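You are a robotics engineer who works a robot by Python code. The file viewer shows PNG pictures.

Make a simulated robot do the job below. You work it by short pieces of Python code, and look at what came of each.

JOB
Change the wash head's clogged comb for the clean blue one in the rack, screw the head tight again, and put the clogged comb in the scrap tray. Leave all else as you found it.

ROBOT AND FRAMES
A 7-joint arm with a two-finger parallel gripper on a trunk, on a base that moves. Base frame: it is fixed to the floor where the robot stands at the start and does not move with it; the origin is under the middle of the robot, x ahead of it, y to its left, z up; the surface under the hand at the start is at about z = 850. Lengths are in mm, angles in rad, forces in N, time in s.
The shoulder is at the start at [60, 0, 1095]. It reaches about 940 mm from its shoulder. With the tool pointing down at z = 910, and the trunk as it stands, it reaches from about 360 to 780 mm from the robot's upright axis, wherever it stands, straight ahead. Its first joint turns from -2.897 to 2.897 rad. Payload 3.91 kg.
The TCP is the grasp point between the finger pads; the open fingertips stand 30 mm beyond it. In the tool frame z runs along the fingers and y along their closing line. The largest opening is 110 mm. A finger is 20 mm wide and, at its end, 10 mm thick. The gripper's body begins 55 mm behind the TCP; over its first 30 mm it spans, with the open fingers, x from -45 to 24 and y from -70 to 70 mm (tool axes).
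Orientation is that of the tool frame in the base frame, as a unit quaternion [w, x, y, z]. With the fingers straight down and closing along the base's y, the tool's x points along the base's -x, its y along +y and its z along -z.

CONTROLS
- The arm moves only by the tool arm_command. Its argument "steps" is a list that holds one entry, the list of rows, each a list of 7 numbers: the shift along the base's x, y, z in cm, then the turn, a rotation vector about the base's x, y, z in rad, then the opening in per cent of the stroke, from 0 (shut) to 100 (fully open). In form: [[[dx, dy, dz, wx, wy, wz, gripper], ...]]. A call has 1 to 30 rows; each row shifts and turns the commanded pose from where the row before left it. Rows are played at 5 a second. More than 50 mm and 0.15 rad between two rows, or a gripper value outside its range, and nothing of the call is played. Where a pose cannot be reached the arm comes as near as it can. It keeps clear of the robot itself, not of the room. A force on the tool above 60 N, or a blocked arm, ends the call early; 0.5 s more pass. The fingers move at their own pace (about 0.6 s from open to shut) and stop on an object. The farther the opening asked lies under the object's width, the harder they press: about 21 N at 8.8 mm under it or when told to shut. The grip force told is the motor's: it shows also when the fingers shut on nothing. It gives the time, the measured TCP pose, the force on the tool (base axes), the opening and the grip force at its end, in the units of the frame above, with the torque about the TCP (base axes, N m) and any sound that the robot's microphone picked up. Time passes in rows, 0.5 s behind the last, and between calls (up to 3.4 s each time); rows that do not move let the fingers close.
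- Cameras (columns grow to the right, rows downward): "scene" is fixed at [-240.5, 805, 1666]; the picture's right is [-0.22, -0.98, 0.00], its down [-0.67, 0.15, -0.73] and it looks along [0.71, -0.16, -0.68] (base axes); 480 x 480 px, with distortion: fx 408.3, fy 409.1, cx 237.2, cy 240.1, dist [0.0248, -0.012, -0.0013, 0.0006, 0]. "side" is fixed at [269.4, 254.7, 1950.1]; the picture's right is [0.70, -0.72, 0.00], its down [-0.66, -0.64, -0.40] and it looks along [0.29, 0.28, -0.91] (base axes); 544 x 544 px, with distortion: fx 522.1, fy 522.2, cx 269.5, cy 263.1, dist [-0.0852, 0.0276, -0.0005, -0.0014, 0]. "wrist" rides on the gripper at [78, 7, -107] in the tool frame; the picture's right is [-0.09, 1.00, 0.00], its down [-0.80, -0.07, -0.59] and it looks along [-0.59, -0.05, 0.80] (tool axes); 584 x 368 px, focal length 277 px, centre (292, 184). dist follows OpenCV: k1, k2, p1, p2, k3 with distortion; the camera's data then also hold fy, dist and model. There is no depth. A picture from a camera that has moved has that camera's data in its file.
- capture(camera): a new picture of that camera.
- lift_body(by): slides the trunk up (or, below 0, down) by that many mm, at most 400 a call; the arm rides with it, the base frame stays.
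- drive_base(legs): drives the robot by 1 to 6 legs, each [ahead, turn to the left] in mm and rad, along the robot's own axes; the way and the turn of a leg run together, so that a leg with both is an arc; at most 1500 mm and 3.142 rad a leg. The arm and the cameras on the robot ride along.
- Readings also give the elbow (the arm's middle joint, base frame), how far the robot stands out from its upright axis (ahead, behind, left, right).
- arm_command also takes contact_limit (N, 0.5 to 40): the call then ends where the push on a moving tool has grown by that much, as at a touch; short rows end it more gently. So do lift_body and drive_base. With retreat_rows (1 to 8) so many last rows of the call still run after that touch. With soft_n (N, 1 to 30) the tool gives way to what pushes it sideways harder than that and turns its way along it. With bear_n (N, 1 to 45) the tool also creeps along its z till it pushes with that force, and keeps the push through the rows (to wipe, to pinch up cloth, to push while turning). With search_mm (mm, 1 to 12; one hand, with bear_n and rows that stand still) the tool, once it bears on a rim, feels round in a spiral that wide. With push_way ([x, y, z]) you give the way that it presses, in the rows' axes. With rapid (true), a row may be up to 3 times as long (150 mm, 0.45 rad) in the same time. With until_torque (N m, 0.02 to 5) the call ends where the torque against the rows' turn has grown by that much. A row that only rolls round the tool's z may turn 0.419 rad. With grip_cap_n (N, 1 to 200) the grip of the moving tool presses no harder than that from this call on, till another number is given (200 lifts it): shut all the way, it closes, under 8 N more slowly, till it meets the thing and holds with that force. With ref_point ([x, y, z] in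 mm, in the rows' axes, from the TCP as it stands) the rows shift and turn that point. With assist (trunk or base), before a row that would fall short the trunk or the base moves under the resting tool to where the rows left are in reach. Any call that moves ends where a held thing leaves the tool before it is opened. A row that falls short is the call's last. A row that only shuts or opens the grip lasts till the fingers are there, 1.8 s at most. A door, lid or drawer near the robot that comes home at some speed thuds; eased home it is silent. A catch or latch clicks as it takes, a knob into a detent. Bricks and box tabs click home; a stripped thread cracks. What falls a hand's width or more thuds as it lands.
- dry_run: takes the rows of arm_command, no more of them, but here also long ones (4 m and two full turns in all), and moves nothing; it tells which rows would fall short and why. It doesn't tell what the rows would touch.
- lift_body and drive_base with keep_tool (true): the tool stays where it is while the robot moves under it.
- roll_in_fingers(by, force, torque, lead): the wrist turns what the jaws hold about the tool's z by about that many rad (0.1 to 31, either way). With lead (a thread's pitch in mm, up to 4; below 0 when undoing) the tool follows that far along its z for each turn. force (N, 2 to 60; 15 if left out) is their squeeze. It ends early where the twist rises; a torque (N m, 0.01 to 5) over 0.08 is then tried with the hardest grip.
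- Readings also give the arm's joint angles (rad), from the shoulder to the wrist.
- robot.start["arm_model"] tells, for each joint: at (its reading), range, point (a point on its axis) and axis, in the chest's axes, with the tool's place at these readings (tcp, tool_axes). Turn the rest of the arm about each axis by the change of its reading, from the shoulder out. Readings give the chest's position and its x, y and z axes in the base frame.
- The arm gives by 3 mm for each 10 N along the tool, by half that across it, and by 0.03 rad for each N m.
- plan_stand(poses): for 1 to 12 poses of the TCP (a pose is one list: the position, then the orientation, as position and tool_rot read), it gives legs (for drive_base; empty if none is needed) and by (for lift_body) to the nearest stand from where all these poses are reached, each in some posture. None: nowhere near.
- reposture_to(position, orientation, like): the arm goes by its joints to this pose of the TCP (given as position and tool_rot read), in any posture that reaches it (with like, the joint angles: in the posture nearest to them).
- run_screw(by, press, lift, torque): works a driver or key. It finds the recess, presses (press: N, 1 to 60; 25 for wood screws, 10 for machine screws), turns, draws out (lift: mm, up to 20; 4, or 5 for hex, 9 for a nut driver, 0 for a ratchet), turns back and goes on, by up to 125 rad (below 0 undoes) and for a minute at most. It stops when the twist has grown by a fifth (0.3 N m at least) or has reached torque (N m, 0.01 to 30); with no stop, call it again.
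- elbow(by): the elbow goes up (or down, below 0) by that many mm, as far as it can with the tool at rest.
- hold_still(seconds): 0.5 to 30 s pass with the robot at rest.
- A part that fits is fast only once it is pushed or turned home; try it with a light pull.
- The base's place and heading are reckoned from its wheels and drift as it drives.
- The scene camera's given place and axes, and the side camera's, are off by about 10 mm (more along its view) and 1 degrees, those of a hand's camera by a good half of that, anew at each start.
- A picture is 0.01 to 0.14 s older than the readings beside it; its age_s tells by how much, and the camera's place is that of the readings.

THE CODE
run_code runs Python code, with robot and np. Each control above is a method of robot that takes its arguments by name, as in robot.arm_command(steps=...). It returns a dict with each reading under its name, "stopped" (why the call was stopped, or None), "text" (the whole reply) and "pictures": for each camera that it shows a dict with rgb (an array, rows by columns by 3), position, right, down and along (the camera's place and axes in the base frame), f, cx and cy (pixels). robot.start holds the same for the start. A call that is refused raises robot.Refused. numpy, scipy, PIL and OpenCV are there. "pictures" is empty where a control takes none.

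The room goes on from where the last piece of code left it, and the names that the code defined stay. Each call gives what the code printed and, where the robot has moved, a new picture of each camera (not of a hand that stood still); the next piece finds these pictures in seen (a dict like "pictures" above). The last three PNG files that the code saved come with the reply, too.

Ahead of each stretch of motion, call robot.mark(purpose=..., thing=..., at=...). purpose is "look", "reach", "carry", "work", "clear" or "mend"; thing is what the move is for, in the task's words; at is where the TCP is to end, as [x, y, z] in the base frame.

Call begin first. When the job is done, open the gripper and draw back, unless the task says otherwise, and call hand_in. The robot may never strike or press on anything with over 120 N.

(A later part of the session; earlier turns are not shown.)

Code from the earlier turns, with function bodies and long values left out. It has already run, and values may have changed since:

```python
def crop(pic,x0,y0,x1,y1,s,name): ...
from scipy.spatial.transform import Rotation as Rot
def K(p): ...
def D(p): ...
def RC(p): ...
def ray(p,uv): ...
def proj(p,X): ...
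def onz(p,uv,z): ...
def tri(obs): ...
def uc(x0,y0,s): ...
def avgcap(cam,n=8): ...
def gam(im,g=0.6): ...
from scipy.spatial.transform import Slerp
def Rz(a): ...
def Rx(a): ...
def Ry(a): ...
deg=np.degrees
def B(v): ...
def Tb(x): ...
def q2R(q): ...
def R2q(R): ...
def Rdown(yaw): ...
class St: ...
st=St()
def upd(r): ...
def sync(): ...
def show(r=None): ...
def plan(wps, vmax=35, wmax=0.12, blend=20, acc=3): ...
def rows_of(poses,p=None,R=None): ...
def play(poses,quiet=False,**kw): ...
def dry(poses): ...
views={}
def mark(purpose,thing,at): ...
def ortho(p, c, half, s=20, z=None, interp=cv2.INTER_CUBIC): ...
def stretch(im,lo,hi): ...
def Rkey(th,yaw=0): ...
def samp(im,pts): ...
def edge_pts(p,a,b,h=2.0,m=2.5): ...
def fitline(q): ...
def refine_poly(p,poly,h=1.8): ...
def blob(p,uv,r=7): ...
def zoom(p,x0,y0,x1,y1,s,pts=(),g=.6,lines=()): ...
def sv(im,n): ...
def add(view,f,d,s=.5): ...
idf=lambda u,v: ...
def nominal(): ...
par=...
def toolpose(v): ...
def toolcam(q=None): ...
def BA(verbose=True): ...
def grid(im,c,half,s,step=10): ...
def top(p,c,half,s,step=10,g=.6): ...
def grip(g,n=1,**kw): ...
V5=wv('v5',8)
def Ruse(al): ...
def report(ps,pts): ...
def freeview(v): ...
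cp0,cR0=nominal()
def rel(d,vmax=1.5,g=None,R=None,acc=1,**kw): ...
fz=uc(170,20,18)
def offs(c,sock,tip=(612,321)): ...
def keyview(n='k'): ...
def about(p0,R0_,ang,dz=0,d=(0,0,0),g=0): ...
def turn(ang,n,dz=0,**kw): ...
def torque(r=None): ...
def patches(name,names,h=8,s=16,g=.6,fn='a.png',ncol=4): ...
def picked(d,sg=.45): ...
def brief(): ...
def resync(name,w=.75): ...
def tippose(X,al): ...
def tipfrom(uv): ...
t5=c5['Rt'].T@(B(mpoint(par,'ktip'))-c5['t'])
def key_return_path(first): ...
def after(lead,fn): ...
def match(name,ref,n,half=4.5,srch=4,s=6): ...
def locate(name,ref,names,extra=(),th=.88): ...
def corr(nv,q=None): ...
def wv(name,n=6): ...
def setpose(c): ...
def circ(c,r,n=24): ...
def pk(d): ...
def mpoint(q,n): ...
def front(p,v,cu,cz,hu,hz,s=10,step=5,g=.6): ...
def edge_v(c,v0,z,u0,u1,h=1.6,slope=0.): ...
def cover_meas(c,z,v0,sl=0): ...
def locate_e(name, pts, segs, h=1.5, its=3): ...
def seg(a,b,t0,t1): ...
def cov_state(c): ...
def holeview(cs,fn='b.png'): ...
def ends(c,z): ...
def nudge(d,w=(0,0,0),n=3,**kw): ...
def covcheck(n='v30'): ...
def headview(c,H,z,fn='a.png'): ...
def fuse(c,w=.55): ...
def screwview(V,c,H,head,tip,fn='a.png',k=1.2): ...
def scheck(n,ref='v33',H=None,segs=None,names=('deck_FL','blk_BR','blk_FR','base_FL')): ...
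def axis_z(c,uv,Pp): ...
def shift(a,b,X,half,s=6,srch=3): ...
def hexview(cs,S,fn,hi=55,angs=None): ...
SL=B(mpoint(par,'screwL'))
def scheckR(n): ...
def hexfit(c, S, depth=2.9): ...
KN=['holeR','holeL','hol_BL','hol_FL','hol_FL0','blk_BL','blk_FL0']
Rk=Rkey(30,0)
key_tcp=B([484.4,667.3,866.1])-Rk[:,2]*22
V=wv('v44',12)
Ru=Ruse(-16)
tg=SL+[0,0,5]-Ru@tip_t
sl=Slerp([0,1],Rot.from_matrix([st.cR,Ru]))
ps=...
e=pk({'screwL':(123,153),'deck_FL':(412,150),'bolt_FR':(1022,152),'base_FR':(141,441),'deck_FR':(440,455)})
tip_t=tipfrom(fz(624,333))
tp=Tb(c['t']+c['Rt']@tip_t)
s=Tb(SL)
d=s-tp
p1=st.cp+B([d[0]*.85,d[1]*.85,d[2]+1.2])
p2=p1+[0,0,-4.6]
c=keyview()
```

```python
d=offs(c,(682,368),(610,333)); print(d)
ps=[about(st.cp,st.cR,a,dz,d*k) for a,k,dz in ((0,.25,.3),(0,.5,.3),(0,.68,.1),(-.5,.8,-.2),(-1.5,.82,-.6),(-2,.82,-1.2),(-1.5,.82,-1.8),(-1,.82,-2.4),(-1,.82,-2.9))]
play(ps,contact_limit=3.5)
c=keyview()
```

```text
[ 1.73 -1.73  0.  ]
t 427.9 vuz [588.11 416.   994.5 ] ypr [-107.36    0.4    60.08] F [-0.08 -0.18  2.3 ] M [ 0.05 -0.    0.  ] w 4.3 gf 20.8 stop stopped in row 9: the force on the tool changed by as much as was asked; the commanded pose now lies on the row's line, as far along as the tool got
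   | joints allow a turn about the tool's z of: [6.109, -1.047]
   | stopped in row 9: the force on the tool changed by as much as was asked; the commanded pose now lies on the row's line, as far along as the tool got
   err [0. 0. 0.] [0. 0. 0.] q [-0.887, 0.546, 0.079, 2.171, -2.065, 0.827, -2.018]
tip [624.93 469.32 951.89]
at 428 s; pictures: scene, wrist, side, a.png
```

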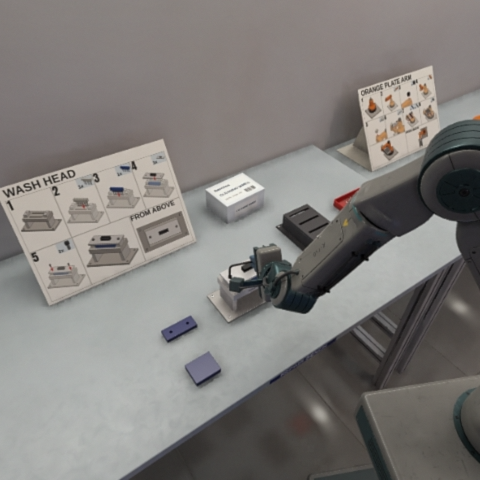

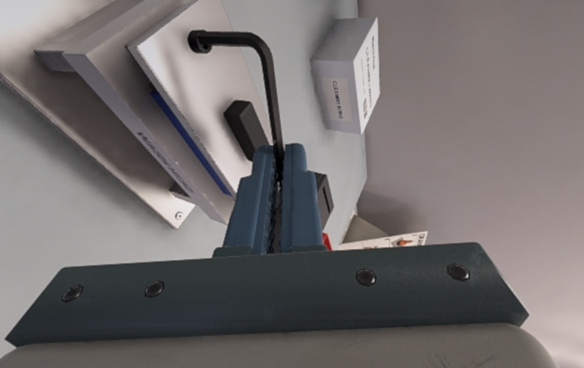

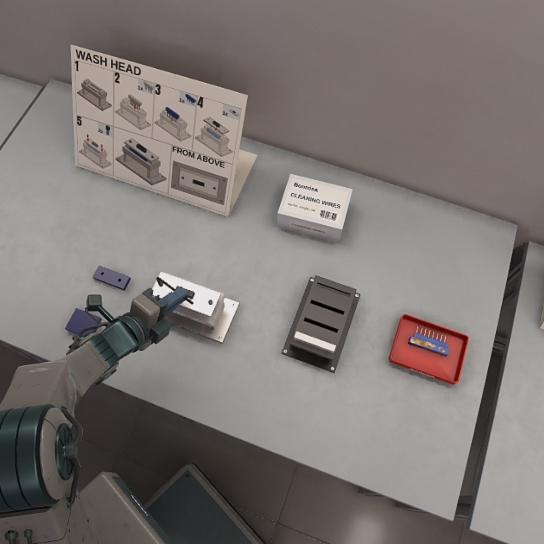

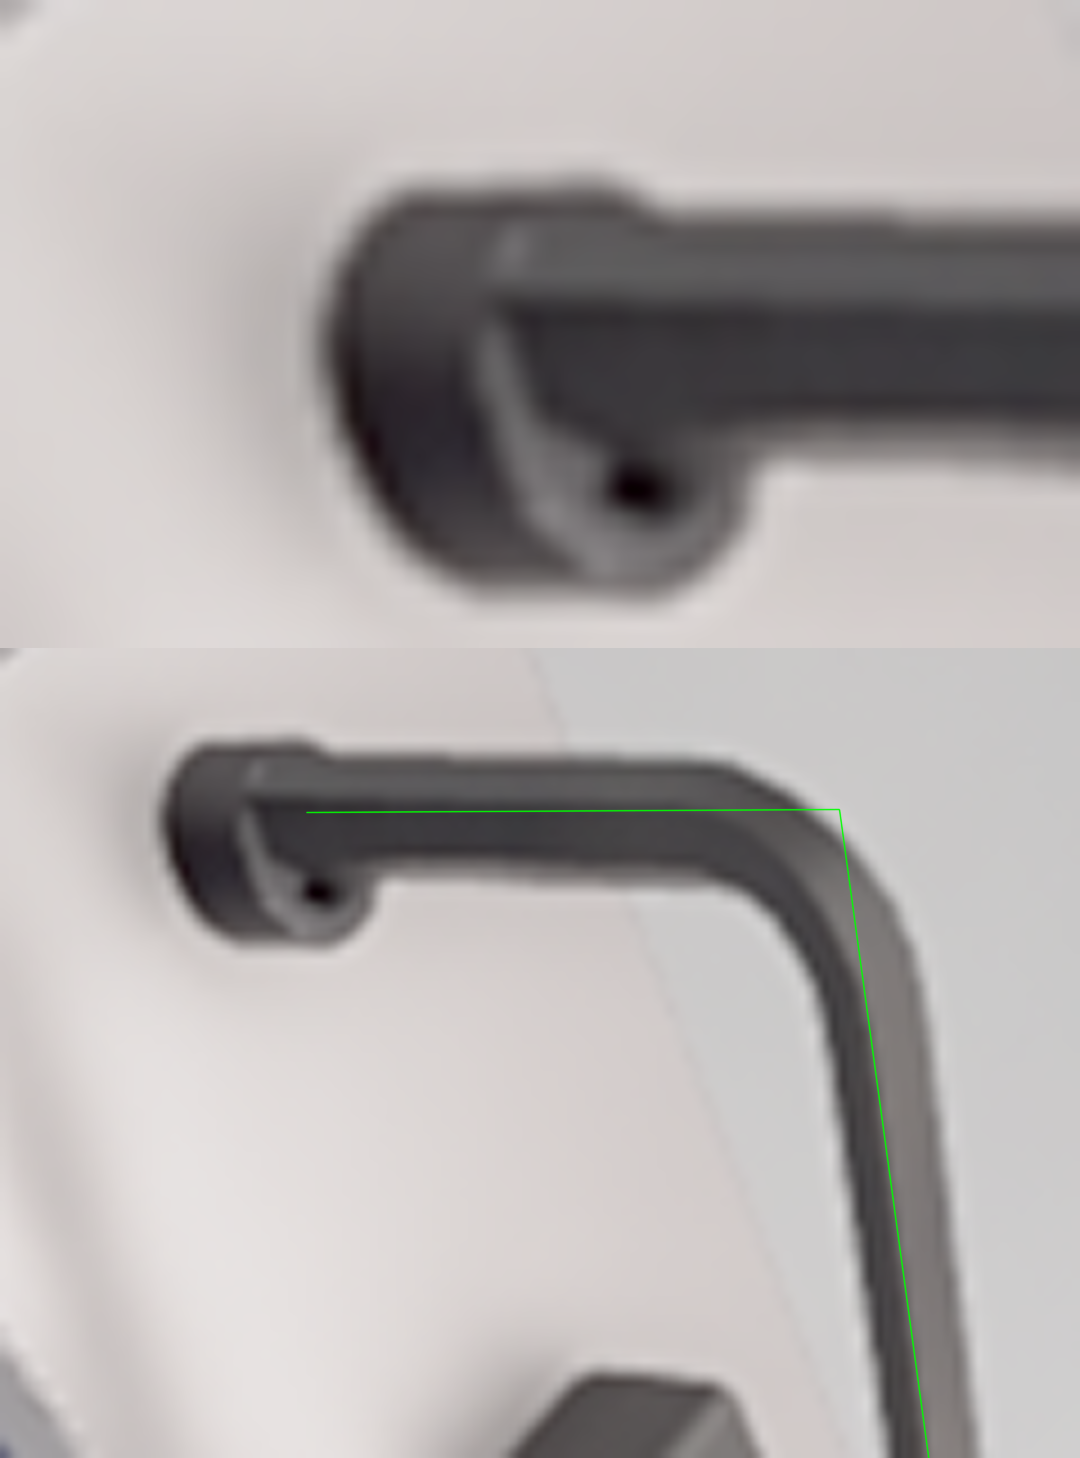

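```python
def settip(px):
    global tip_t,phi
    tip_t=tipfrom(fz(*px)); phi=np.arcsin((38.3-tip_t[2])/63); print('tip_t',tip_t,'phi',deg(phi))
def Rk2(al): return Ruse(al)@Ry(-phi)
def tipmove(steps,al=None,**kw):
    X=st.cp+st.cR@tip_t; R1=st.cR if al is None else Rk2(al); sl=Slerp([0,1],Rot.from_matrix([st.cR,R1])); out=[]
    for i,dd in enumerate(steps):
        R=sl(min(1,(i+1)/min(3,len(steps)))).as_matrix(); out.append((X+B(dd)-R@tip_t,R,0))
    return play(out,**kw)
settip((568,342)); d=offs(c,(617,390),(568,342)); print(d)
st.cR=Rot.from_matrix([c['Rt'],st.R]).mean().as_matrix()
tipmove([d*.2+[0,0,.7],d*.6+[0,0,1.0],d*.9+[0,0,1.0],d*.9+[0,0,.6]],al=-17)
c=keyview()
```

```text
tip_t [ 63.33 -28.7   33.61] phi 4.265817026111037
[ 0.75 -1.58  0.  ]
t 429.0 vuz [586.46 418.24 997.2 ] ypr [-110.4    -2.43   60.03] F [0.45 0.03 1.  ] M [ 0.03 -0.06  0.  ] w 4.3 gf 20.2 stop None
   | joints allow a turn about the tool's z of: [5.934, -0.873]
   err [ 0.22 -0.13 -0.69] [-0.26  0.14  0.3 ] q [-0.925, 0.553, 0.07, 2.138, -1.923, 0.859, -2.129]
tip [620.7  469.27 954.88]
at 429 s; pictures: scene, wrist, side, a.png
```

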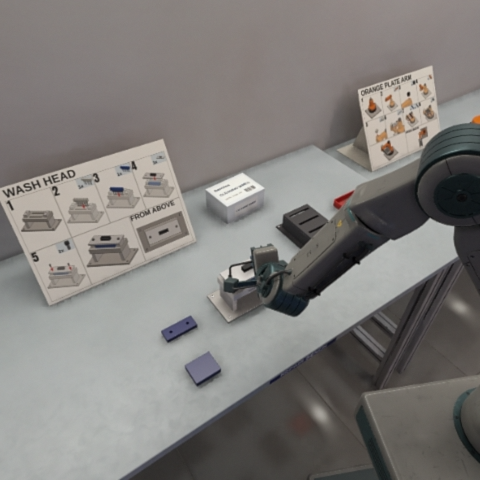

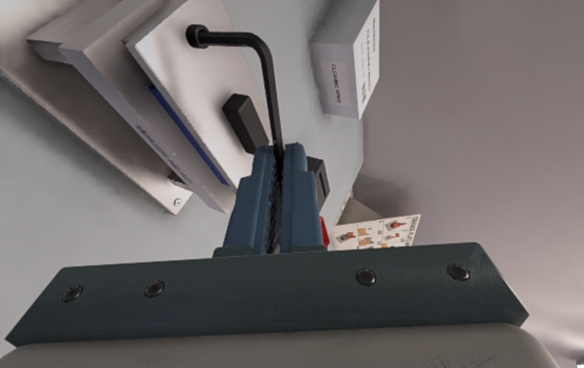

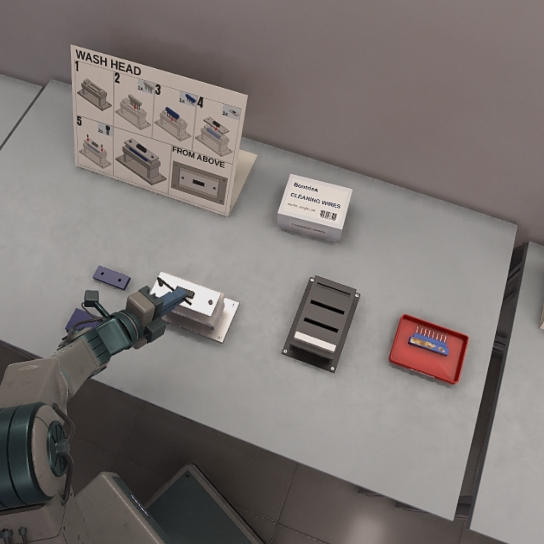

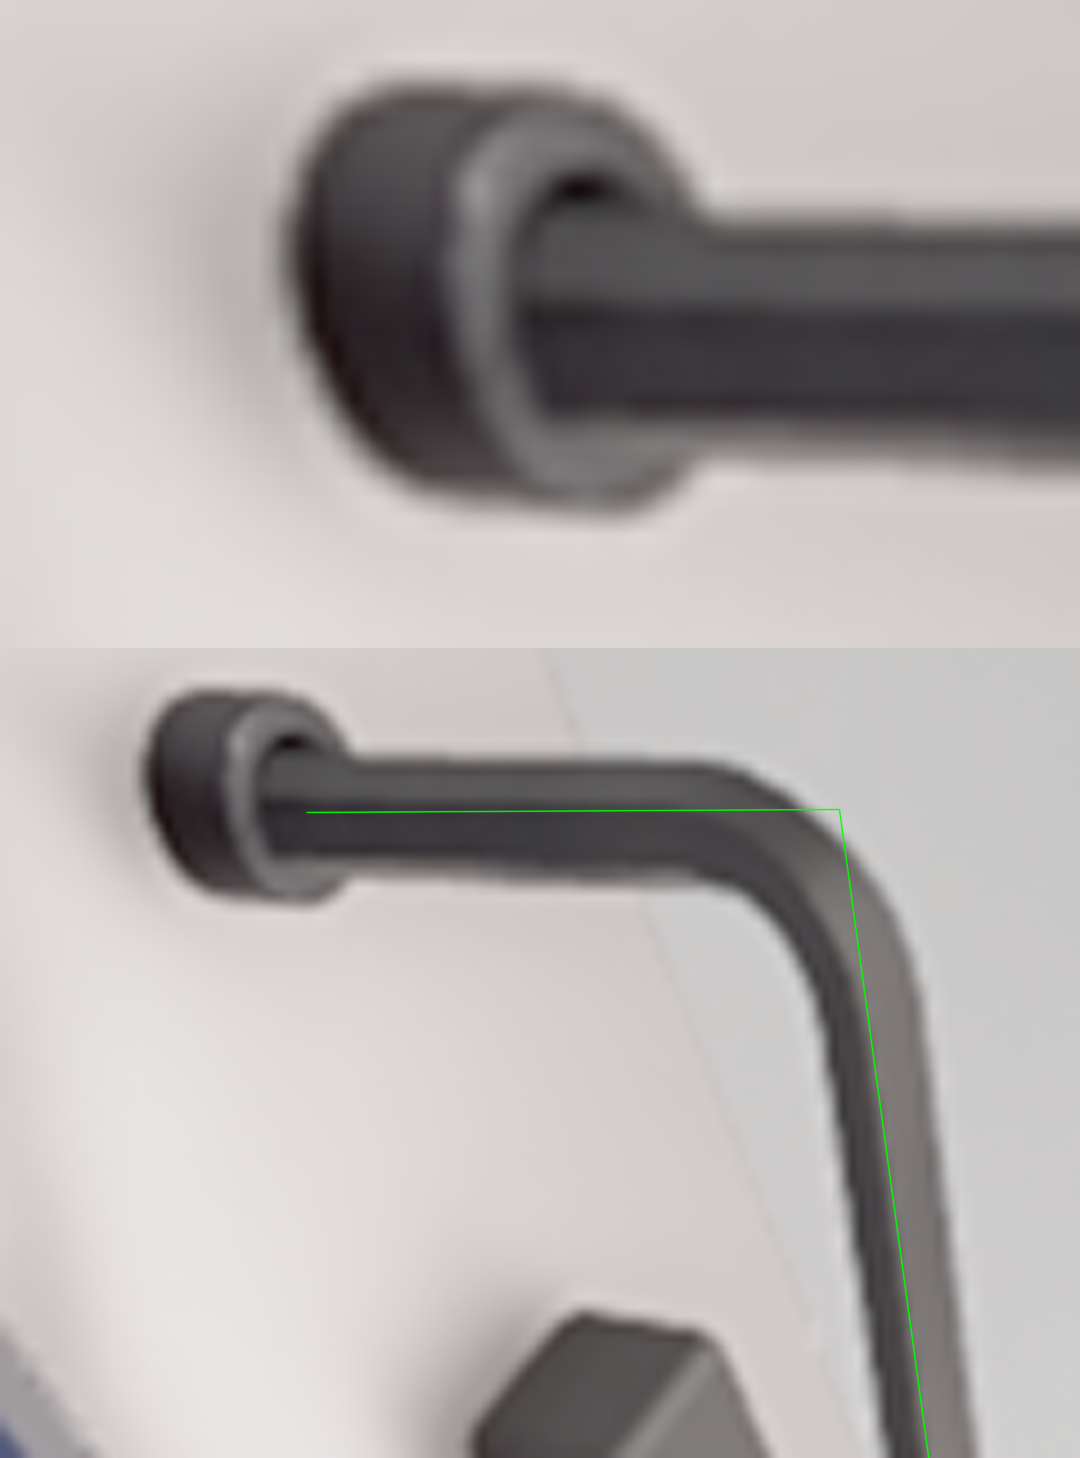

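```python
def keyloc(n,ref,sock,sname,names):
    pts=[(k,uv) for k in names for uv,sc in[match(n,ref,k,half=4,srch=6)] if sc>.85]; print([k for k,_ in pts])
    c=locate_e(n,pts+[(sname,fz(*sock))]*3,[]); tp=Tb(c['t']+c['Rt']@tip_t); d=mpoint(par,sname)-tp; print('tip',tp,'to go',d); return c,d
settip((572,342))
LN=('deck_FL','bolt_FR','base_FR','deck_FR')
c,d=keyloc('k','v45',(585,303),'screwL',LN)
```

```text
tip_t [ 63.28 -28.7   33.93] phi 3.973272716036335
['deck_FL', 'bolt_FR', 'base_FR', 'deck_FR']
tcp [585.96 417.1  997.68] corr [ 0.66  0.23 -1.53 -0.03  0.02  0.13] cost 23.8
tip [621.47 469.41 953.14] to go [ 1.31  0.28 -0.47]
at 429 s; pictures: none, as the robot has not moved
```

```python
dd=np.r_[d[:2],0]*.8
tipmove([dd*.5+[0,0,-.2],dd+[0,0,-.5]]+[dd+[0,0,-z] for z in(.9,1.3,1.8,2.3,2.8,3.3)],contact_limit=2.2)
c=keyview()
```

```text
t 430.2 vuz [585.88 418.16 995.3 ] ypr [-110.52   -2.64   59.96] F [ 0.6  -1.13 -0.4 ] M [-0.03  0.   -0.06] w 4.3 gf 21.0 stop stopped in row 4: the force on the tool changed by as much as was asked; the commanded pose now lies on the row's line, as far along as the tool got
   | joints allow a turn about the tool's z of: [5.934, -0.873]
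   | stopped in row 4: the force on the tool changed by as much as was asked; the commanded pose now lies on the row's line, as far along as the tool got
   err [0. 0. 0.] [0. 0. 0.] q [-0.927, 0.559, 0.07, 2.133, -1.92, 0.859, -2.133]
tip [622.14 468.92 952.96]
at 430 s; pictures: scene, wrist, side, a.png
```

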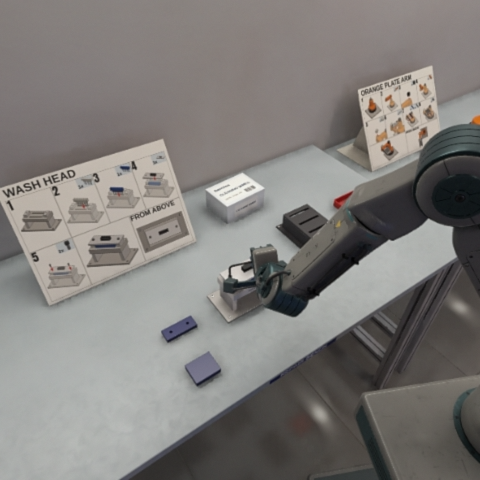

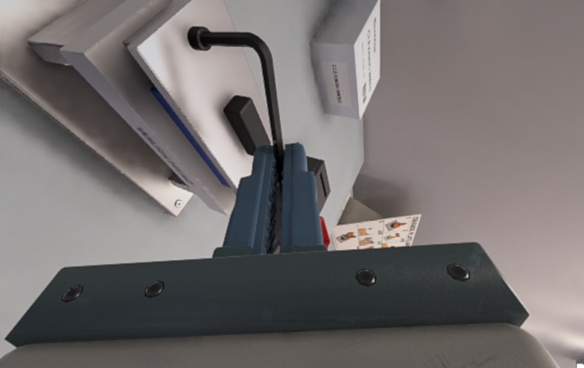

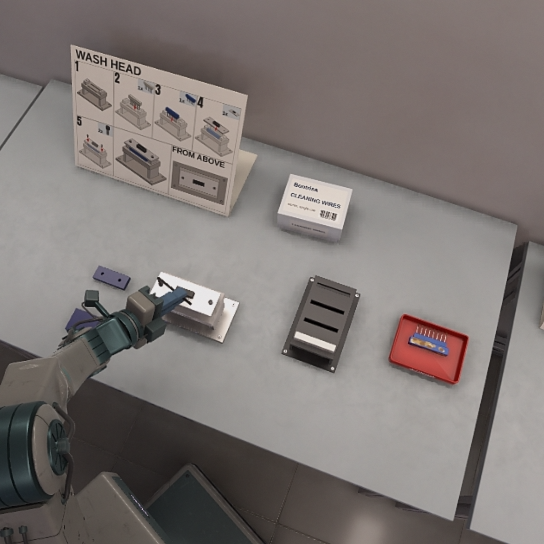

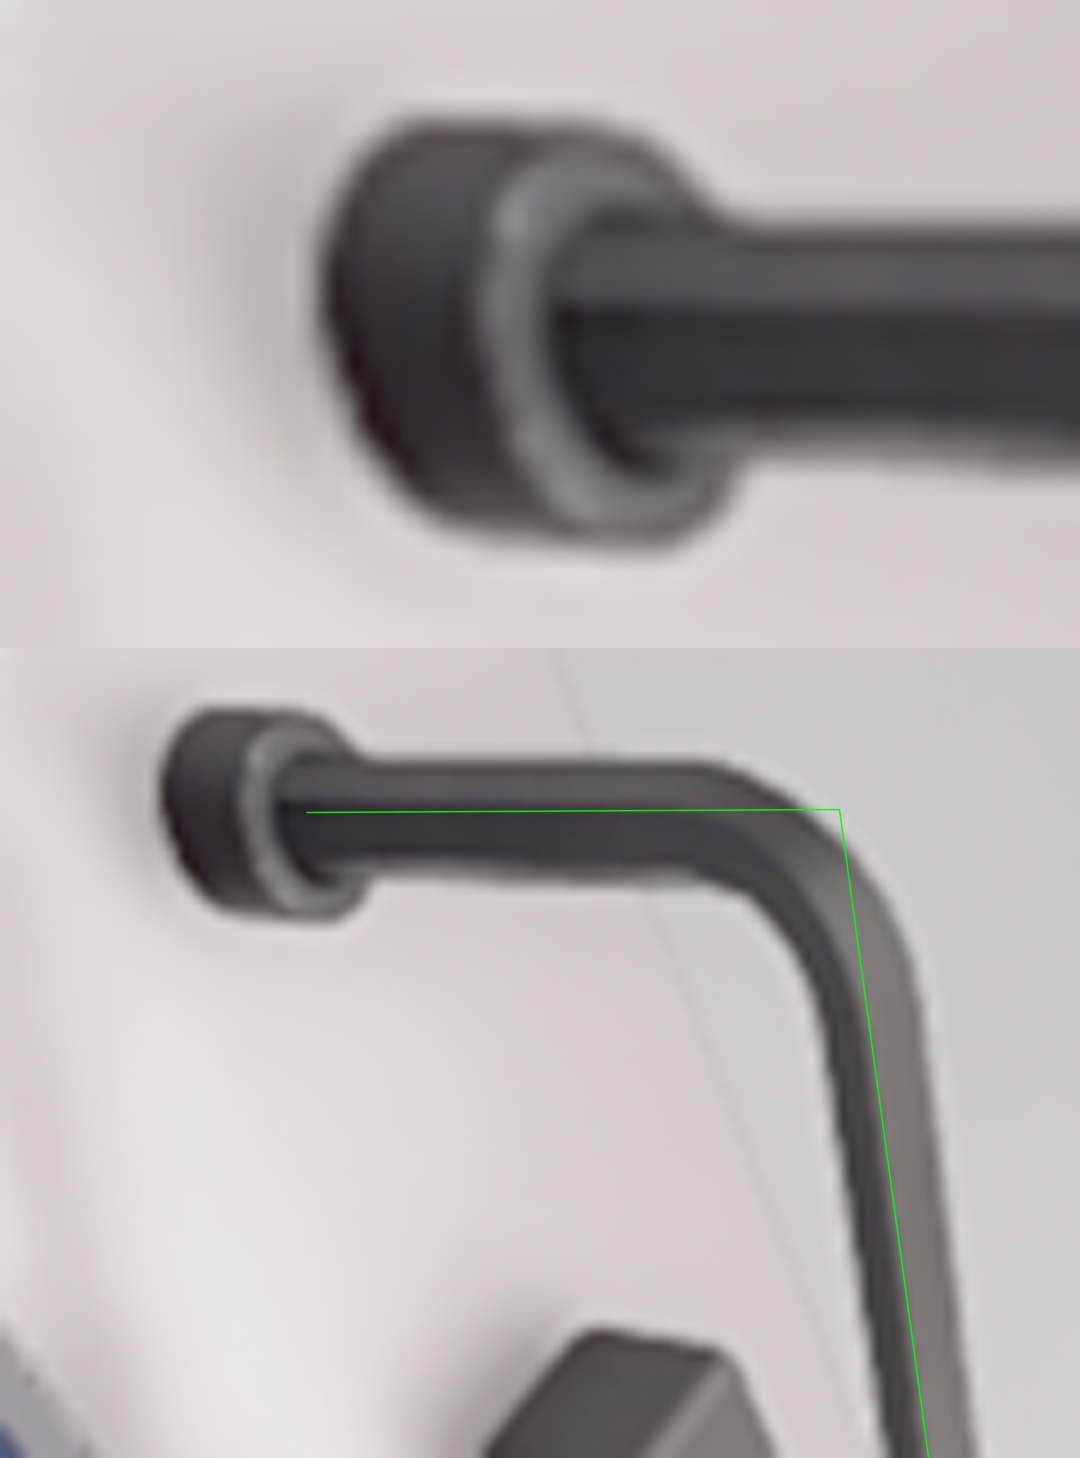

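```python
tipmove([[0,-.1,-z] for z in(.5,1.0,1.5,1.9,2.2)],contact_limit=4)
c=keyview()
```

```text
t 431.9 vuz [587.27 418.87 995.2 ] ypr [-110.44   -2.5    59.96] F [ 0.09  1.48 -0.3 ] M [ 0.11 -0.1  -0.04] w 4.3 gf 21.5 stop None
   | joints allow a turn about the tool's z of: [5.934, -0.873]
   err [1.39 0.81 2.1 ] [ 0.13 -0.05  0.08] q [-0.923, 0.56, 0.07, 2.136, -1.93, 0.86, -2.121]
tip [622.71 470.21 950.78]
at 432 s; pictures: scene, wrist, side, a.png
```

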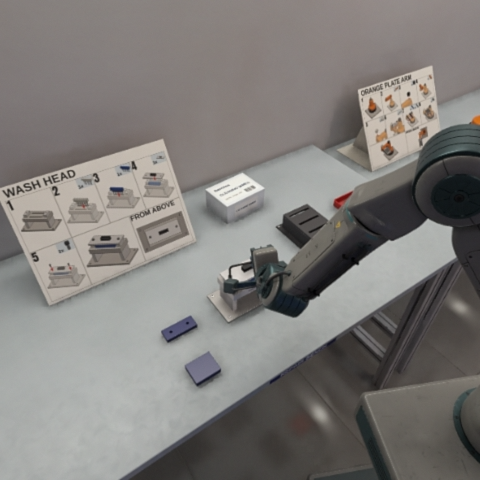

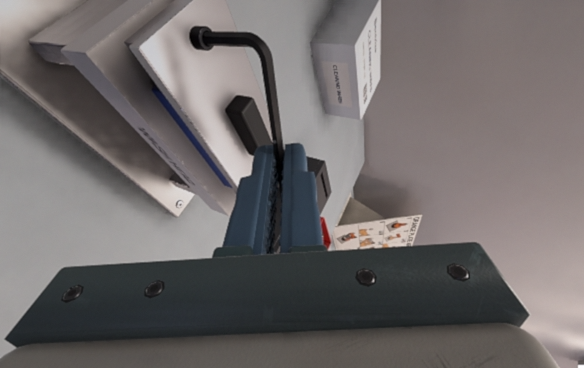

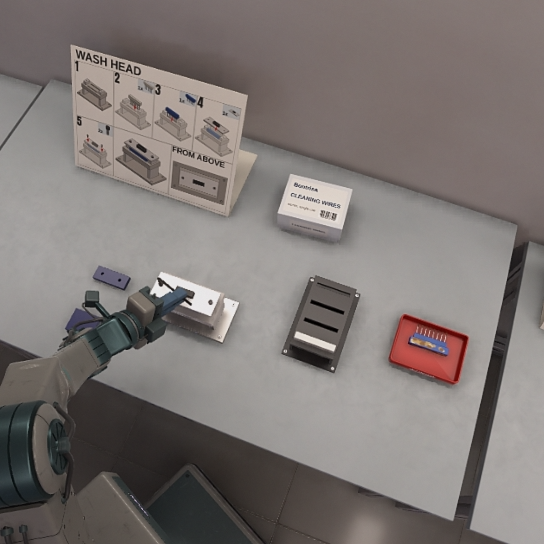

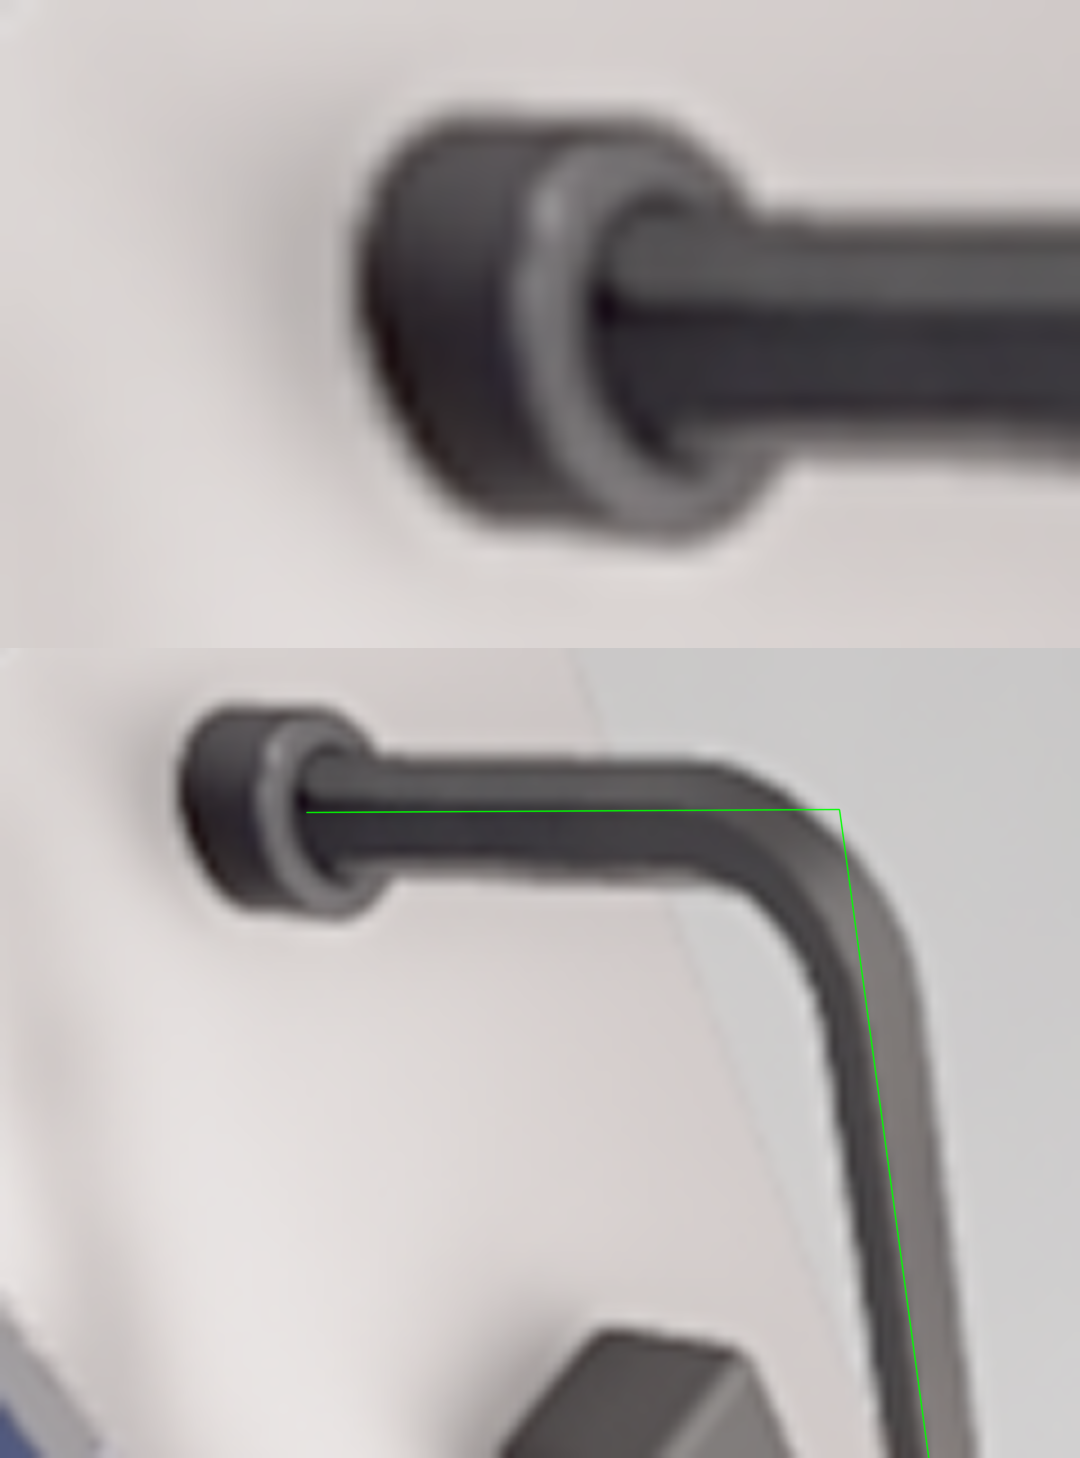

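```python
views['kin']=views['k']
mark('work','tighten the left screw with the hex key',about(st.cp,st.cR,-20)[0])
turn(-7,4,-.6)
for i in range(4):
    if abs(torque()[2])>.38: break
    turn(-3,2)
c=keyview()
```

```text
cmd -27.5 is -27.0 Mtip [-0.01  0.05  0.12] M [ 0.08 -0.01  0.13] F [ 3.09  3.89 -1.8 ] w 4.3 None []
cmd -30.5 is -30.0 Mtip [-0.    0.02  0.09] M [ 0.05 -0.    0.12] F [ 1.78  2.61 -1.3 ] w 4.3 None []
cmd -33.5 is -33.1 Mtip [ 0.01 -0.03  0.1 ] M [ 0.08 -0.07  0.13] F [0.51 1.19 0.4 ] w 4.3 None []
cmd -36.5 is -35.9 Mtip [0.08 0.05 0.24] M [ 0.04 -0.06  0.1 ] F [ 4.86  1.17 -2.3 ] w 4.3 None []
cmd -39.5 is -39.1 Mtip [0.01 0.   0.21] M [ 0.03 -0.08  0.17] F [1.21 0.02 0.5 ] w 4.3 None []
tip [623.18 470.25 949.29]
at 436 s; pictures: scene, wrist, side, a.png
```

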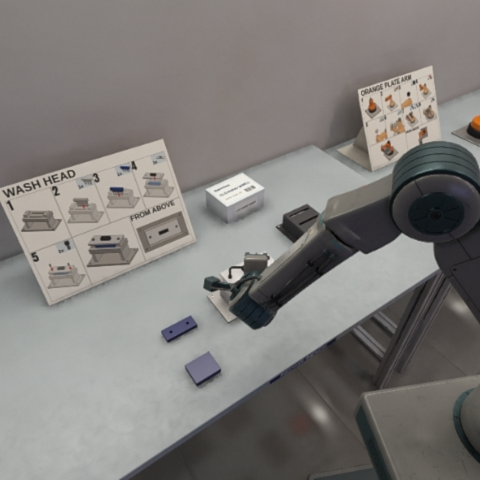

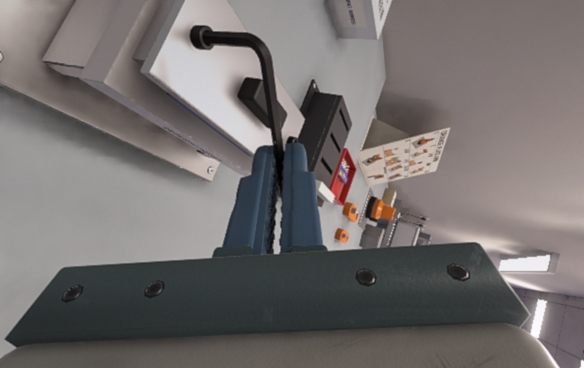

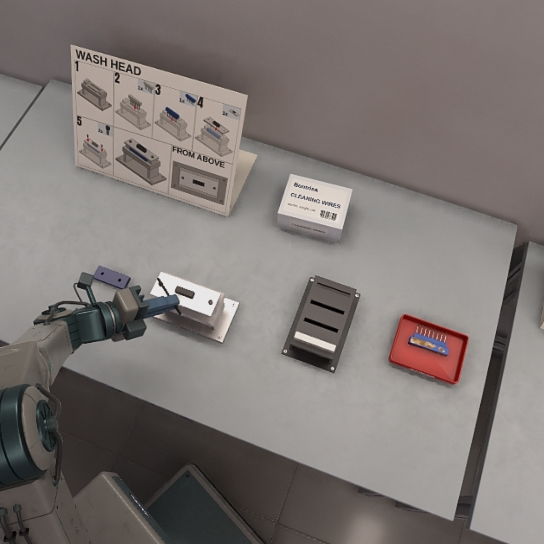

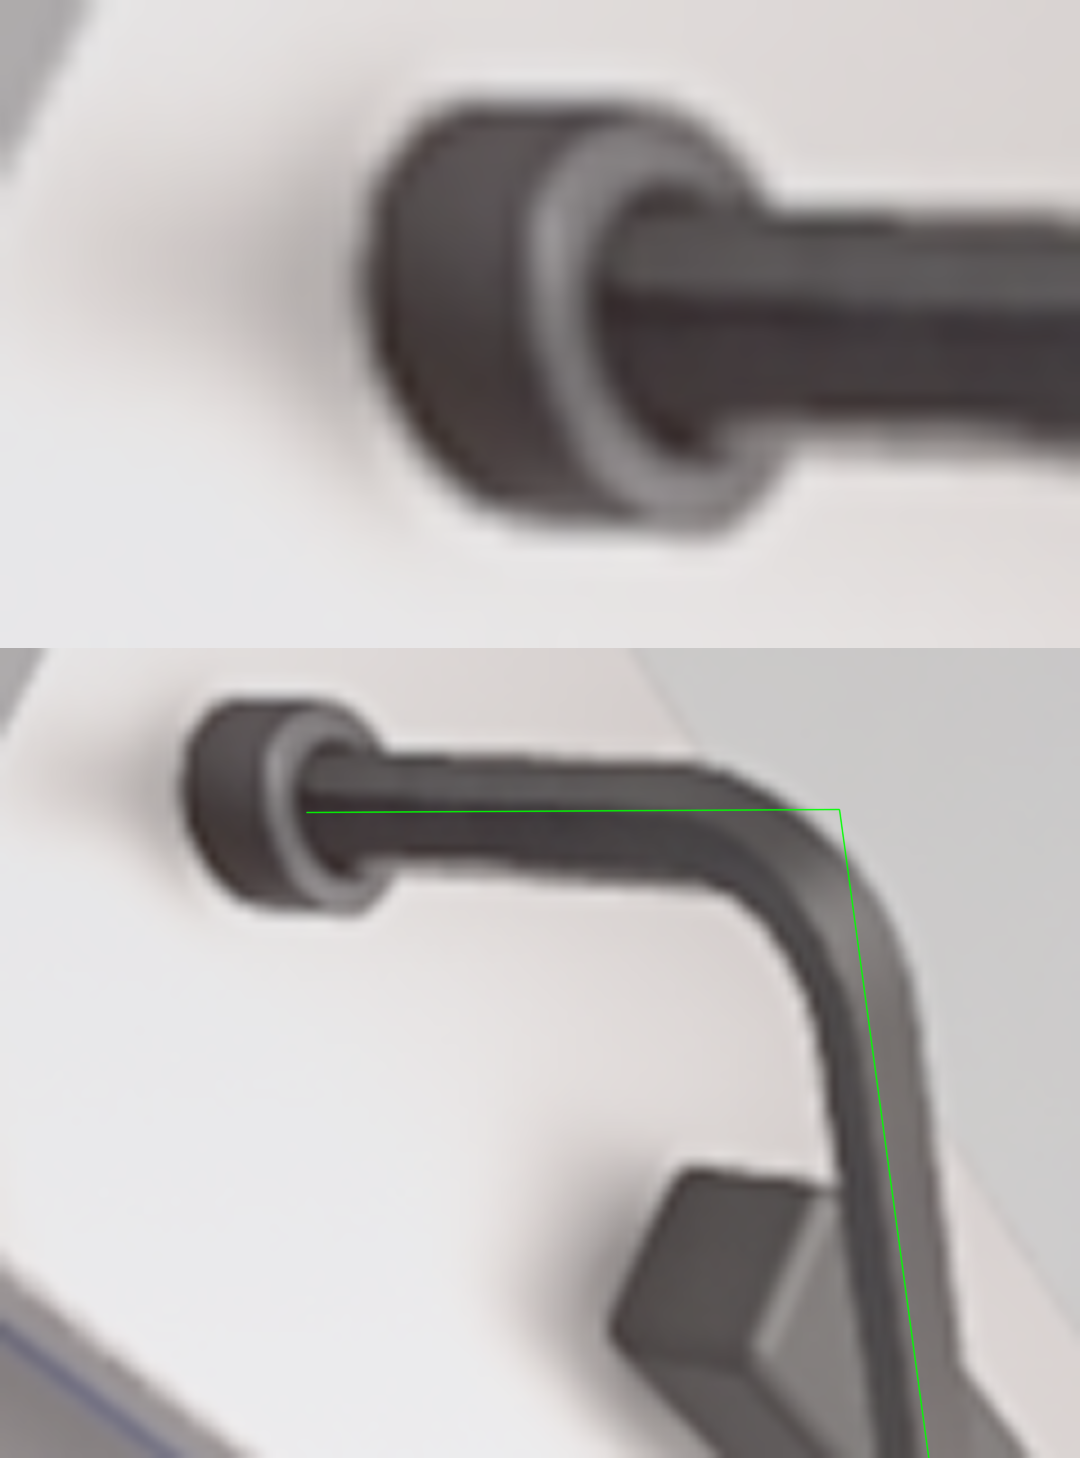

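```python
for i in range(4):
    turn(-5,3)
    if abs(torque()[2])>.46: break
c=keyview()
```

```text
cmd -44.5 is -43.9 Mtip [0.04 0.07 0.27] M [ 0.01 -0.04  0.15] F [ 3.32 -0.12 -0.8 ] w 4.3 None []
cmd -49.5 is -49.2 Mtip [0.05 0.19 0.34] M [-0.02 -0.07  0.09] F [ 3.59 -2.53  1.7 ] w 4.3 None []
cmd -54.5 is -54.2 Mtip [0.13 0.07 0.37] M [0.02 0.   0.2 ] F [ 2.53 -1.96 -0.7 ] w 4.3 None []
cmd -59.5 is -58.8 Mtip [0.04 0.2  0.38] M [-0.01 -0.06  0.2 ] F [ 4.04 -1.74  1.3 ] w 4.3 None []
tip [622.46 468.43 949.91]
at 439 s; pictures: scene, wrist, side, a.png
```

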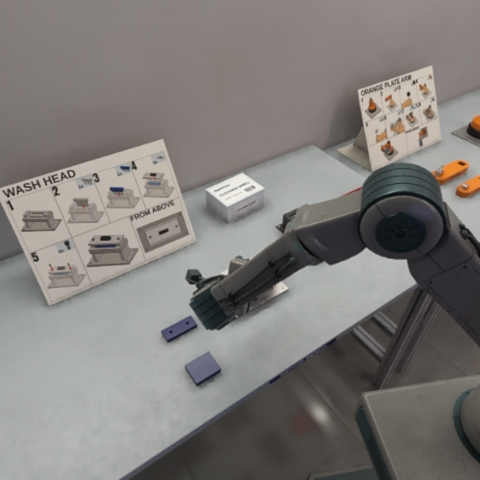

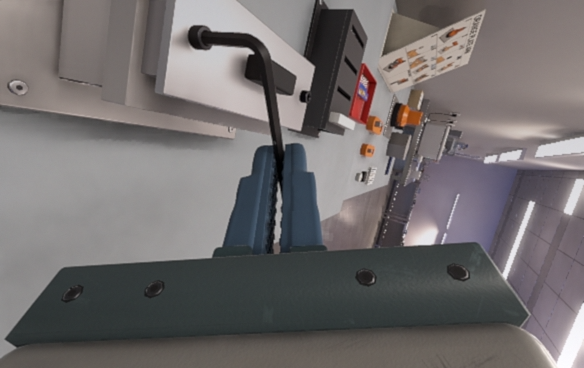

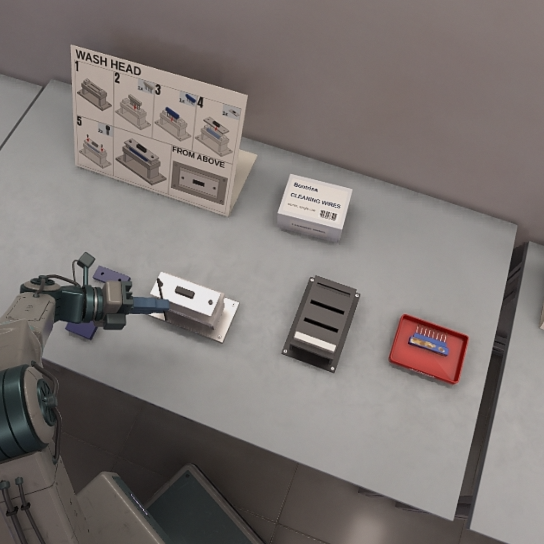

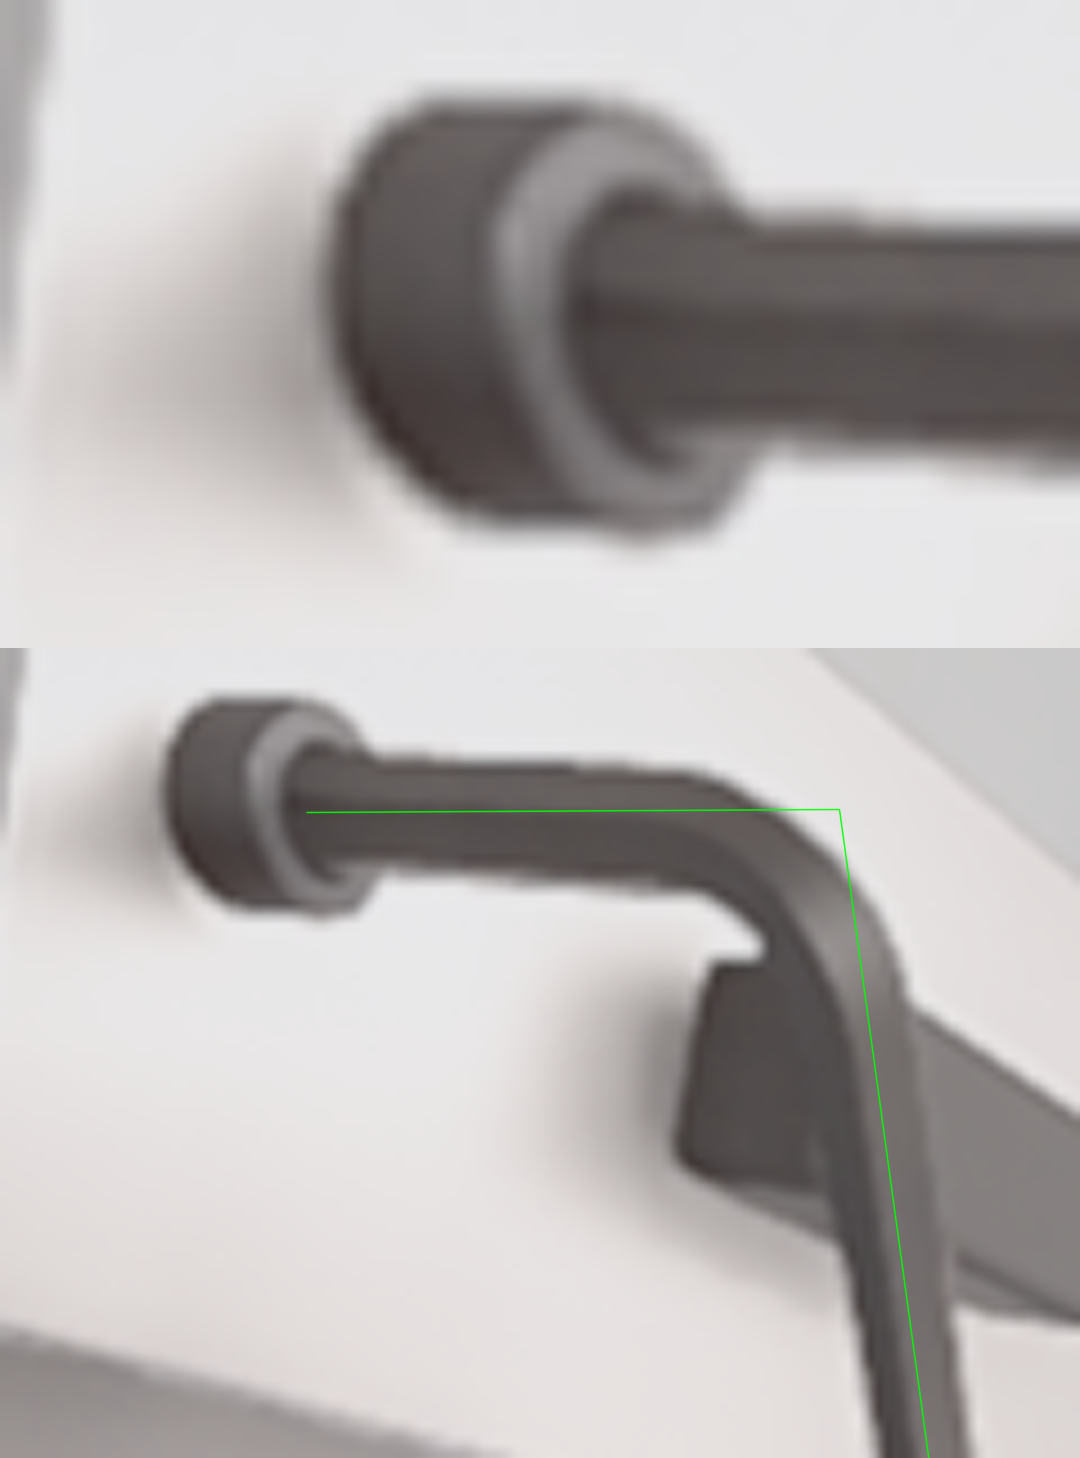

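```python
import inspect
ps=[about(st.cp,st.cR,-8*(i+1)/4) for i in range(8)]
print(dry(ps))
mark('work','left screw of the wash head',ps[3][0])
r=turn(-8,4)
c=keyview()
```

```text
every row is in reach
None
cmd -67.5 is -67.0 Mtip [0.09 0.09 0.48] M [-0.05  0.06  0.27] F [ 3.47 -2.8  -1.9 ] w 4.3 None []
tip [623.6 467.1 949.5]
at 441 s; pictures: scene, wrist, side, a.png
```

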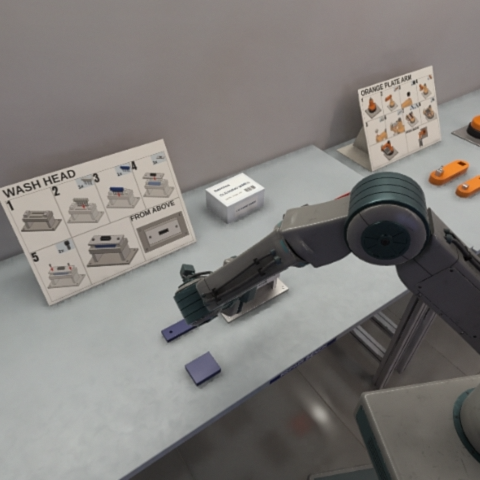

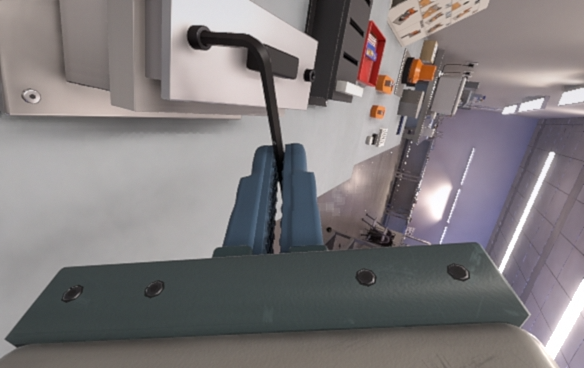

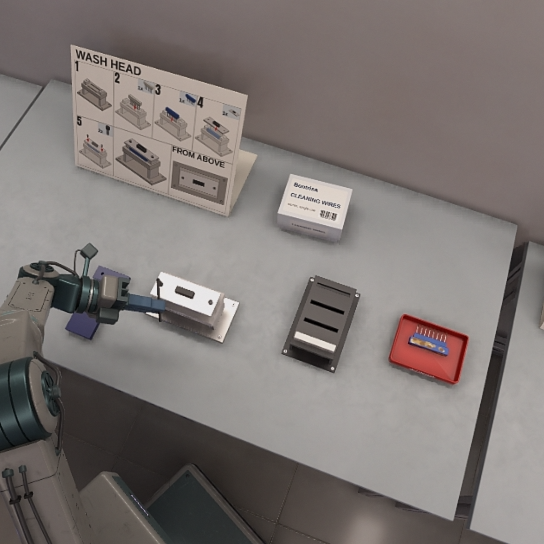

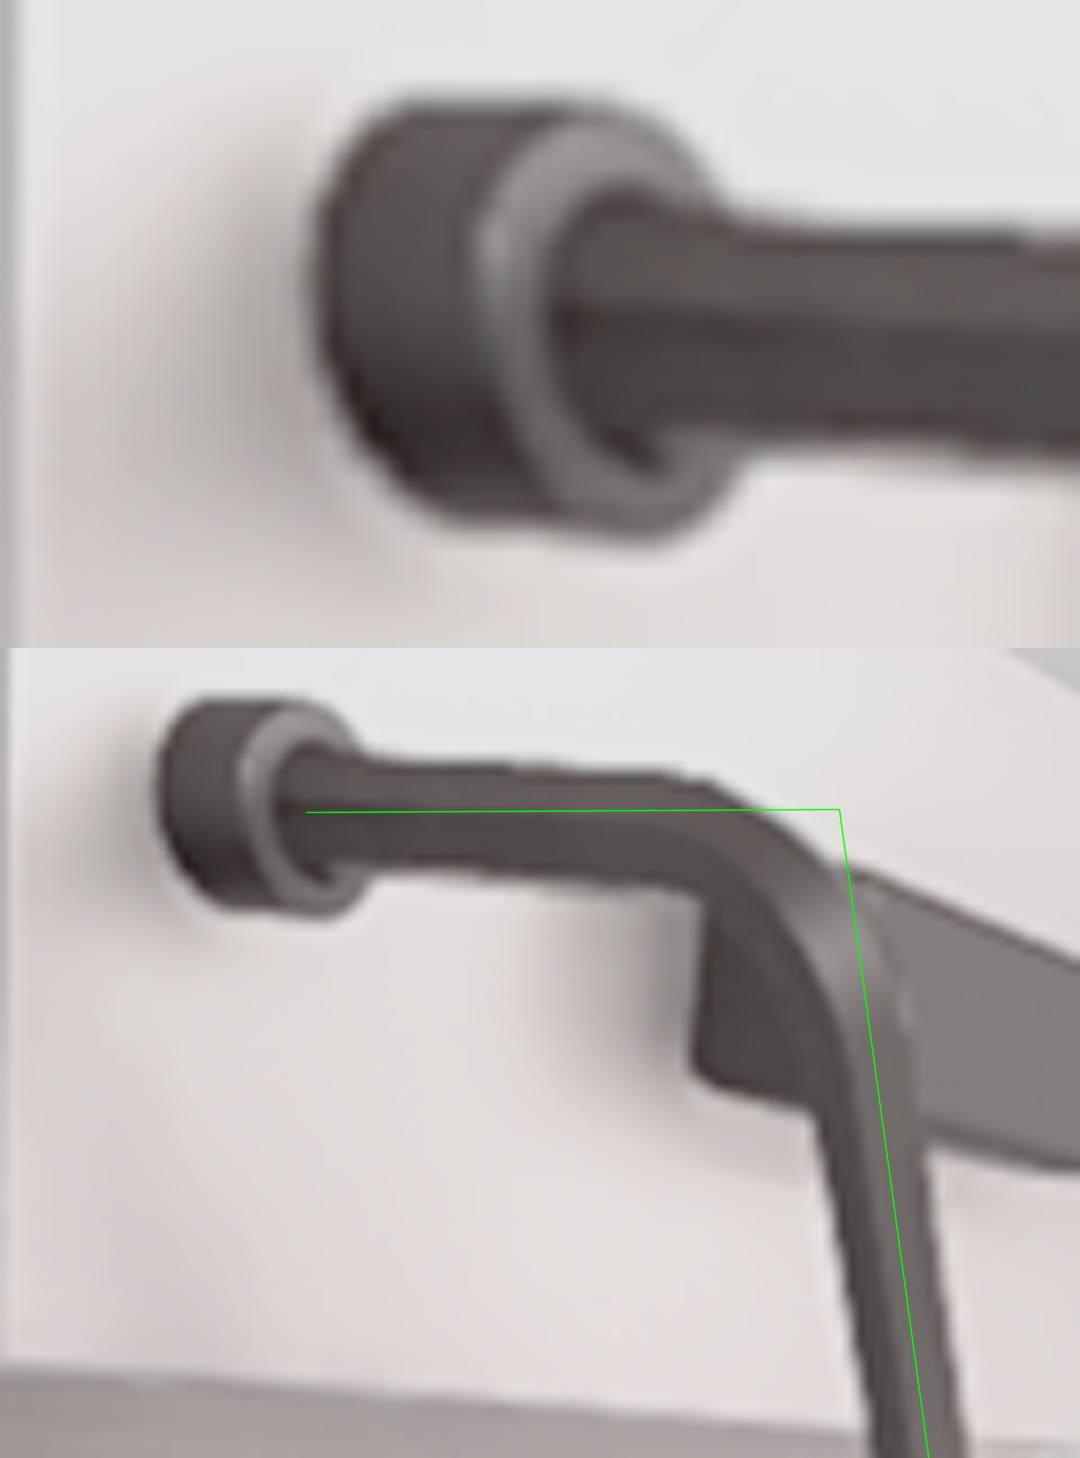

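```python
r=turn(-5.5,3)
c=keyview()
print(r['text'])
```

```text
cmd -73.0 is -72.4 Mtip [0.13 0.29 0.62] M [-0.1   0.15  0.28] F [ 4.46 -5.08 -0.9 ] w 4.4 None []
tip [623.46 467.42 948.84]
time_s: 441.4
position: [332.3, 646.8, 994.0]
tool_rot: [0.474, 0.808, 0.314, 0.154]
ft_force: [6.1, -2.9, -0.9]
wrist_torque: [-0.15, 0.1, 0.28]
gripper_width: 4.4
grasp_force: 21.3
joint angles: [-1.04, 0.841, 0.129, 1.531, -0.997, 1.506, -2.29]
elbow: [115.4, 532.5, 1320.5]
joints allow a turn about the tool's z of: [6.283, -0.698]
trunk travel left (down, up): [-540.0, 70.0]
robot x, y, heading: [-111.1, 271.5, -0.032]
stands out: [455.0, 259.0, 587.0, 258.0]
chest position: [-106.8, 273.0, 1095.0]
chest axes: [[0.9994, -0.0332, -0.0007], [0.0332, 0.9995, -0.0002], [0.0007, 0.0002, 1.0]]
at 441 s; pictures: scene, wrist, side, a.png
```

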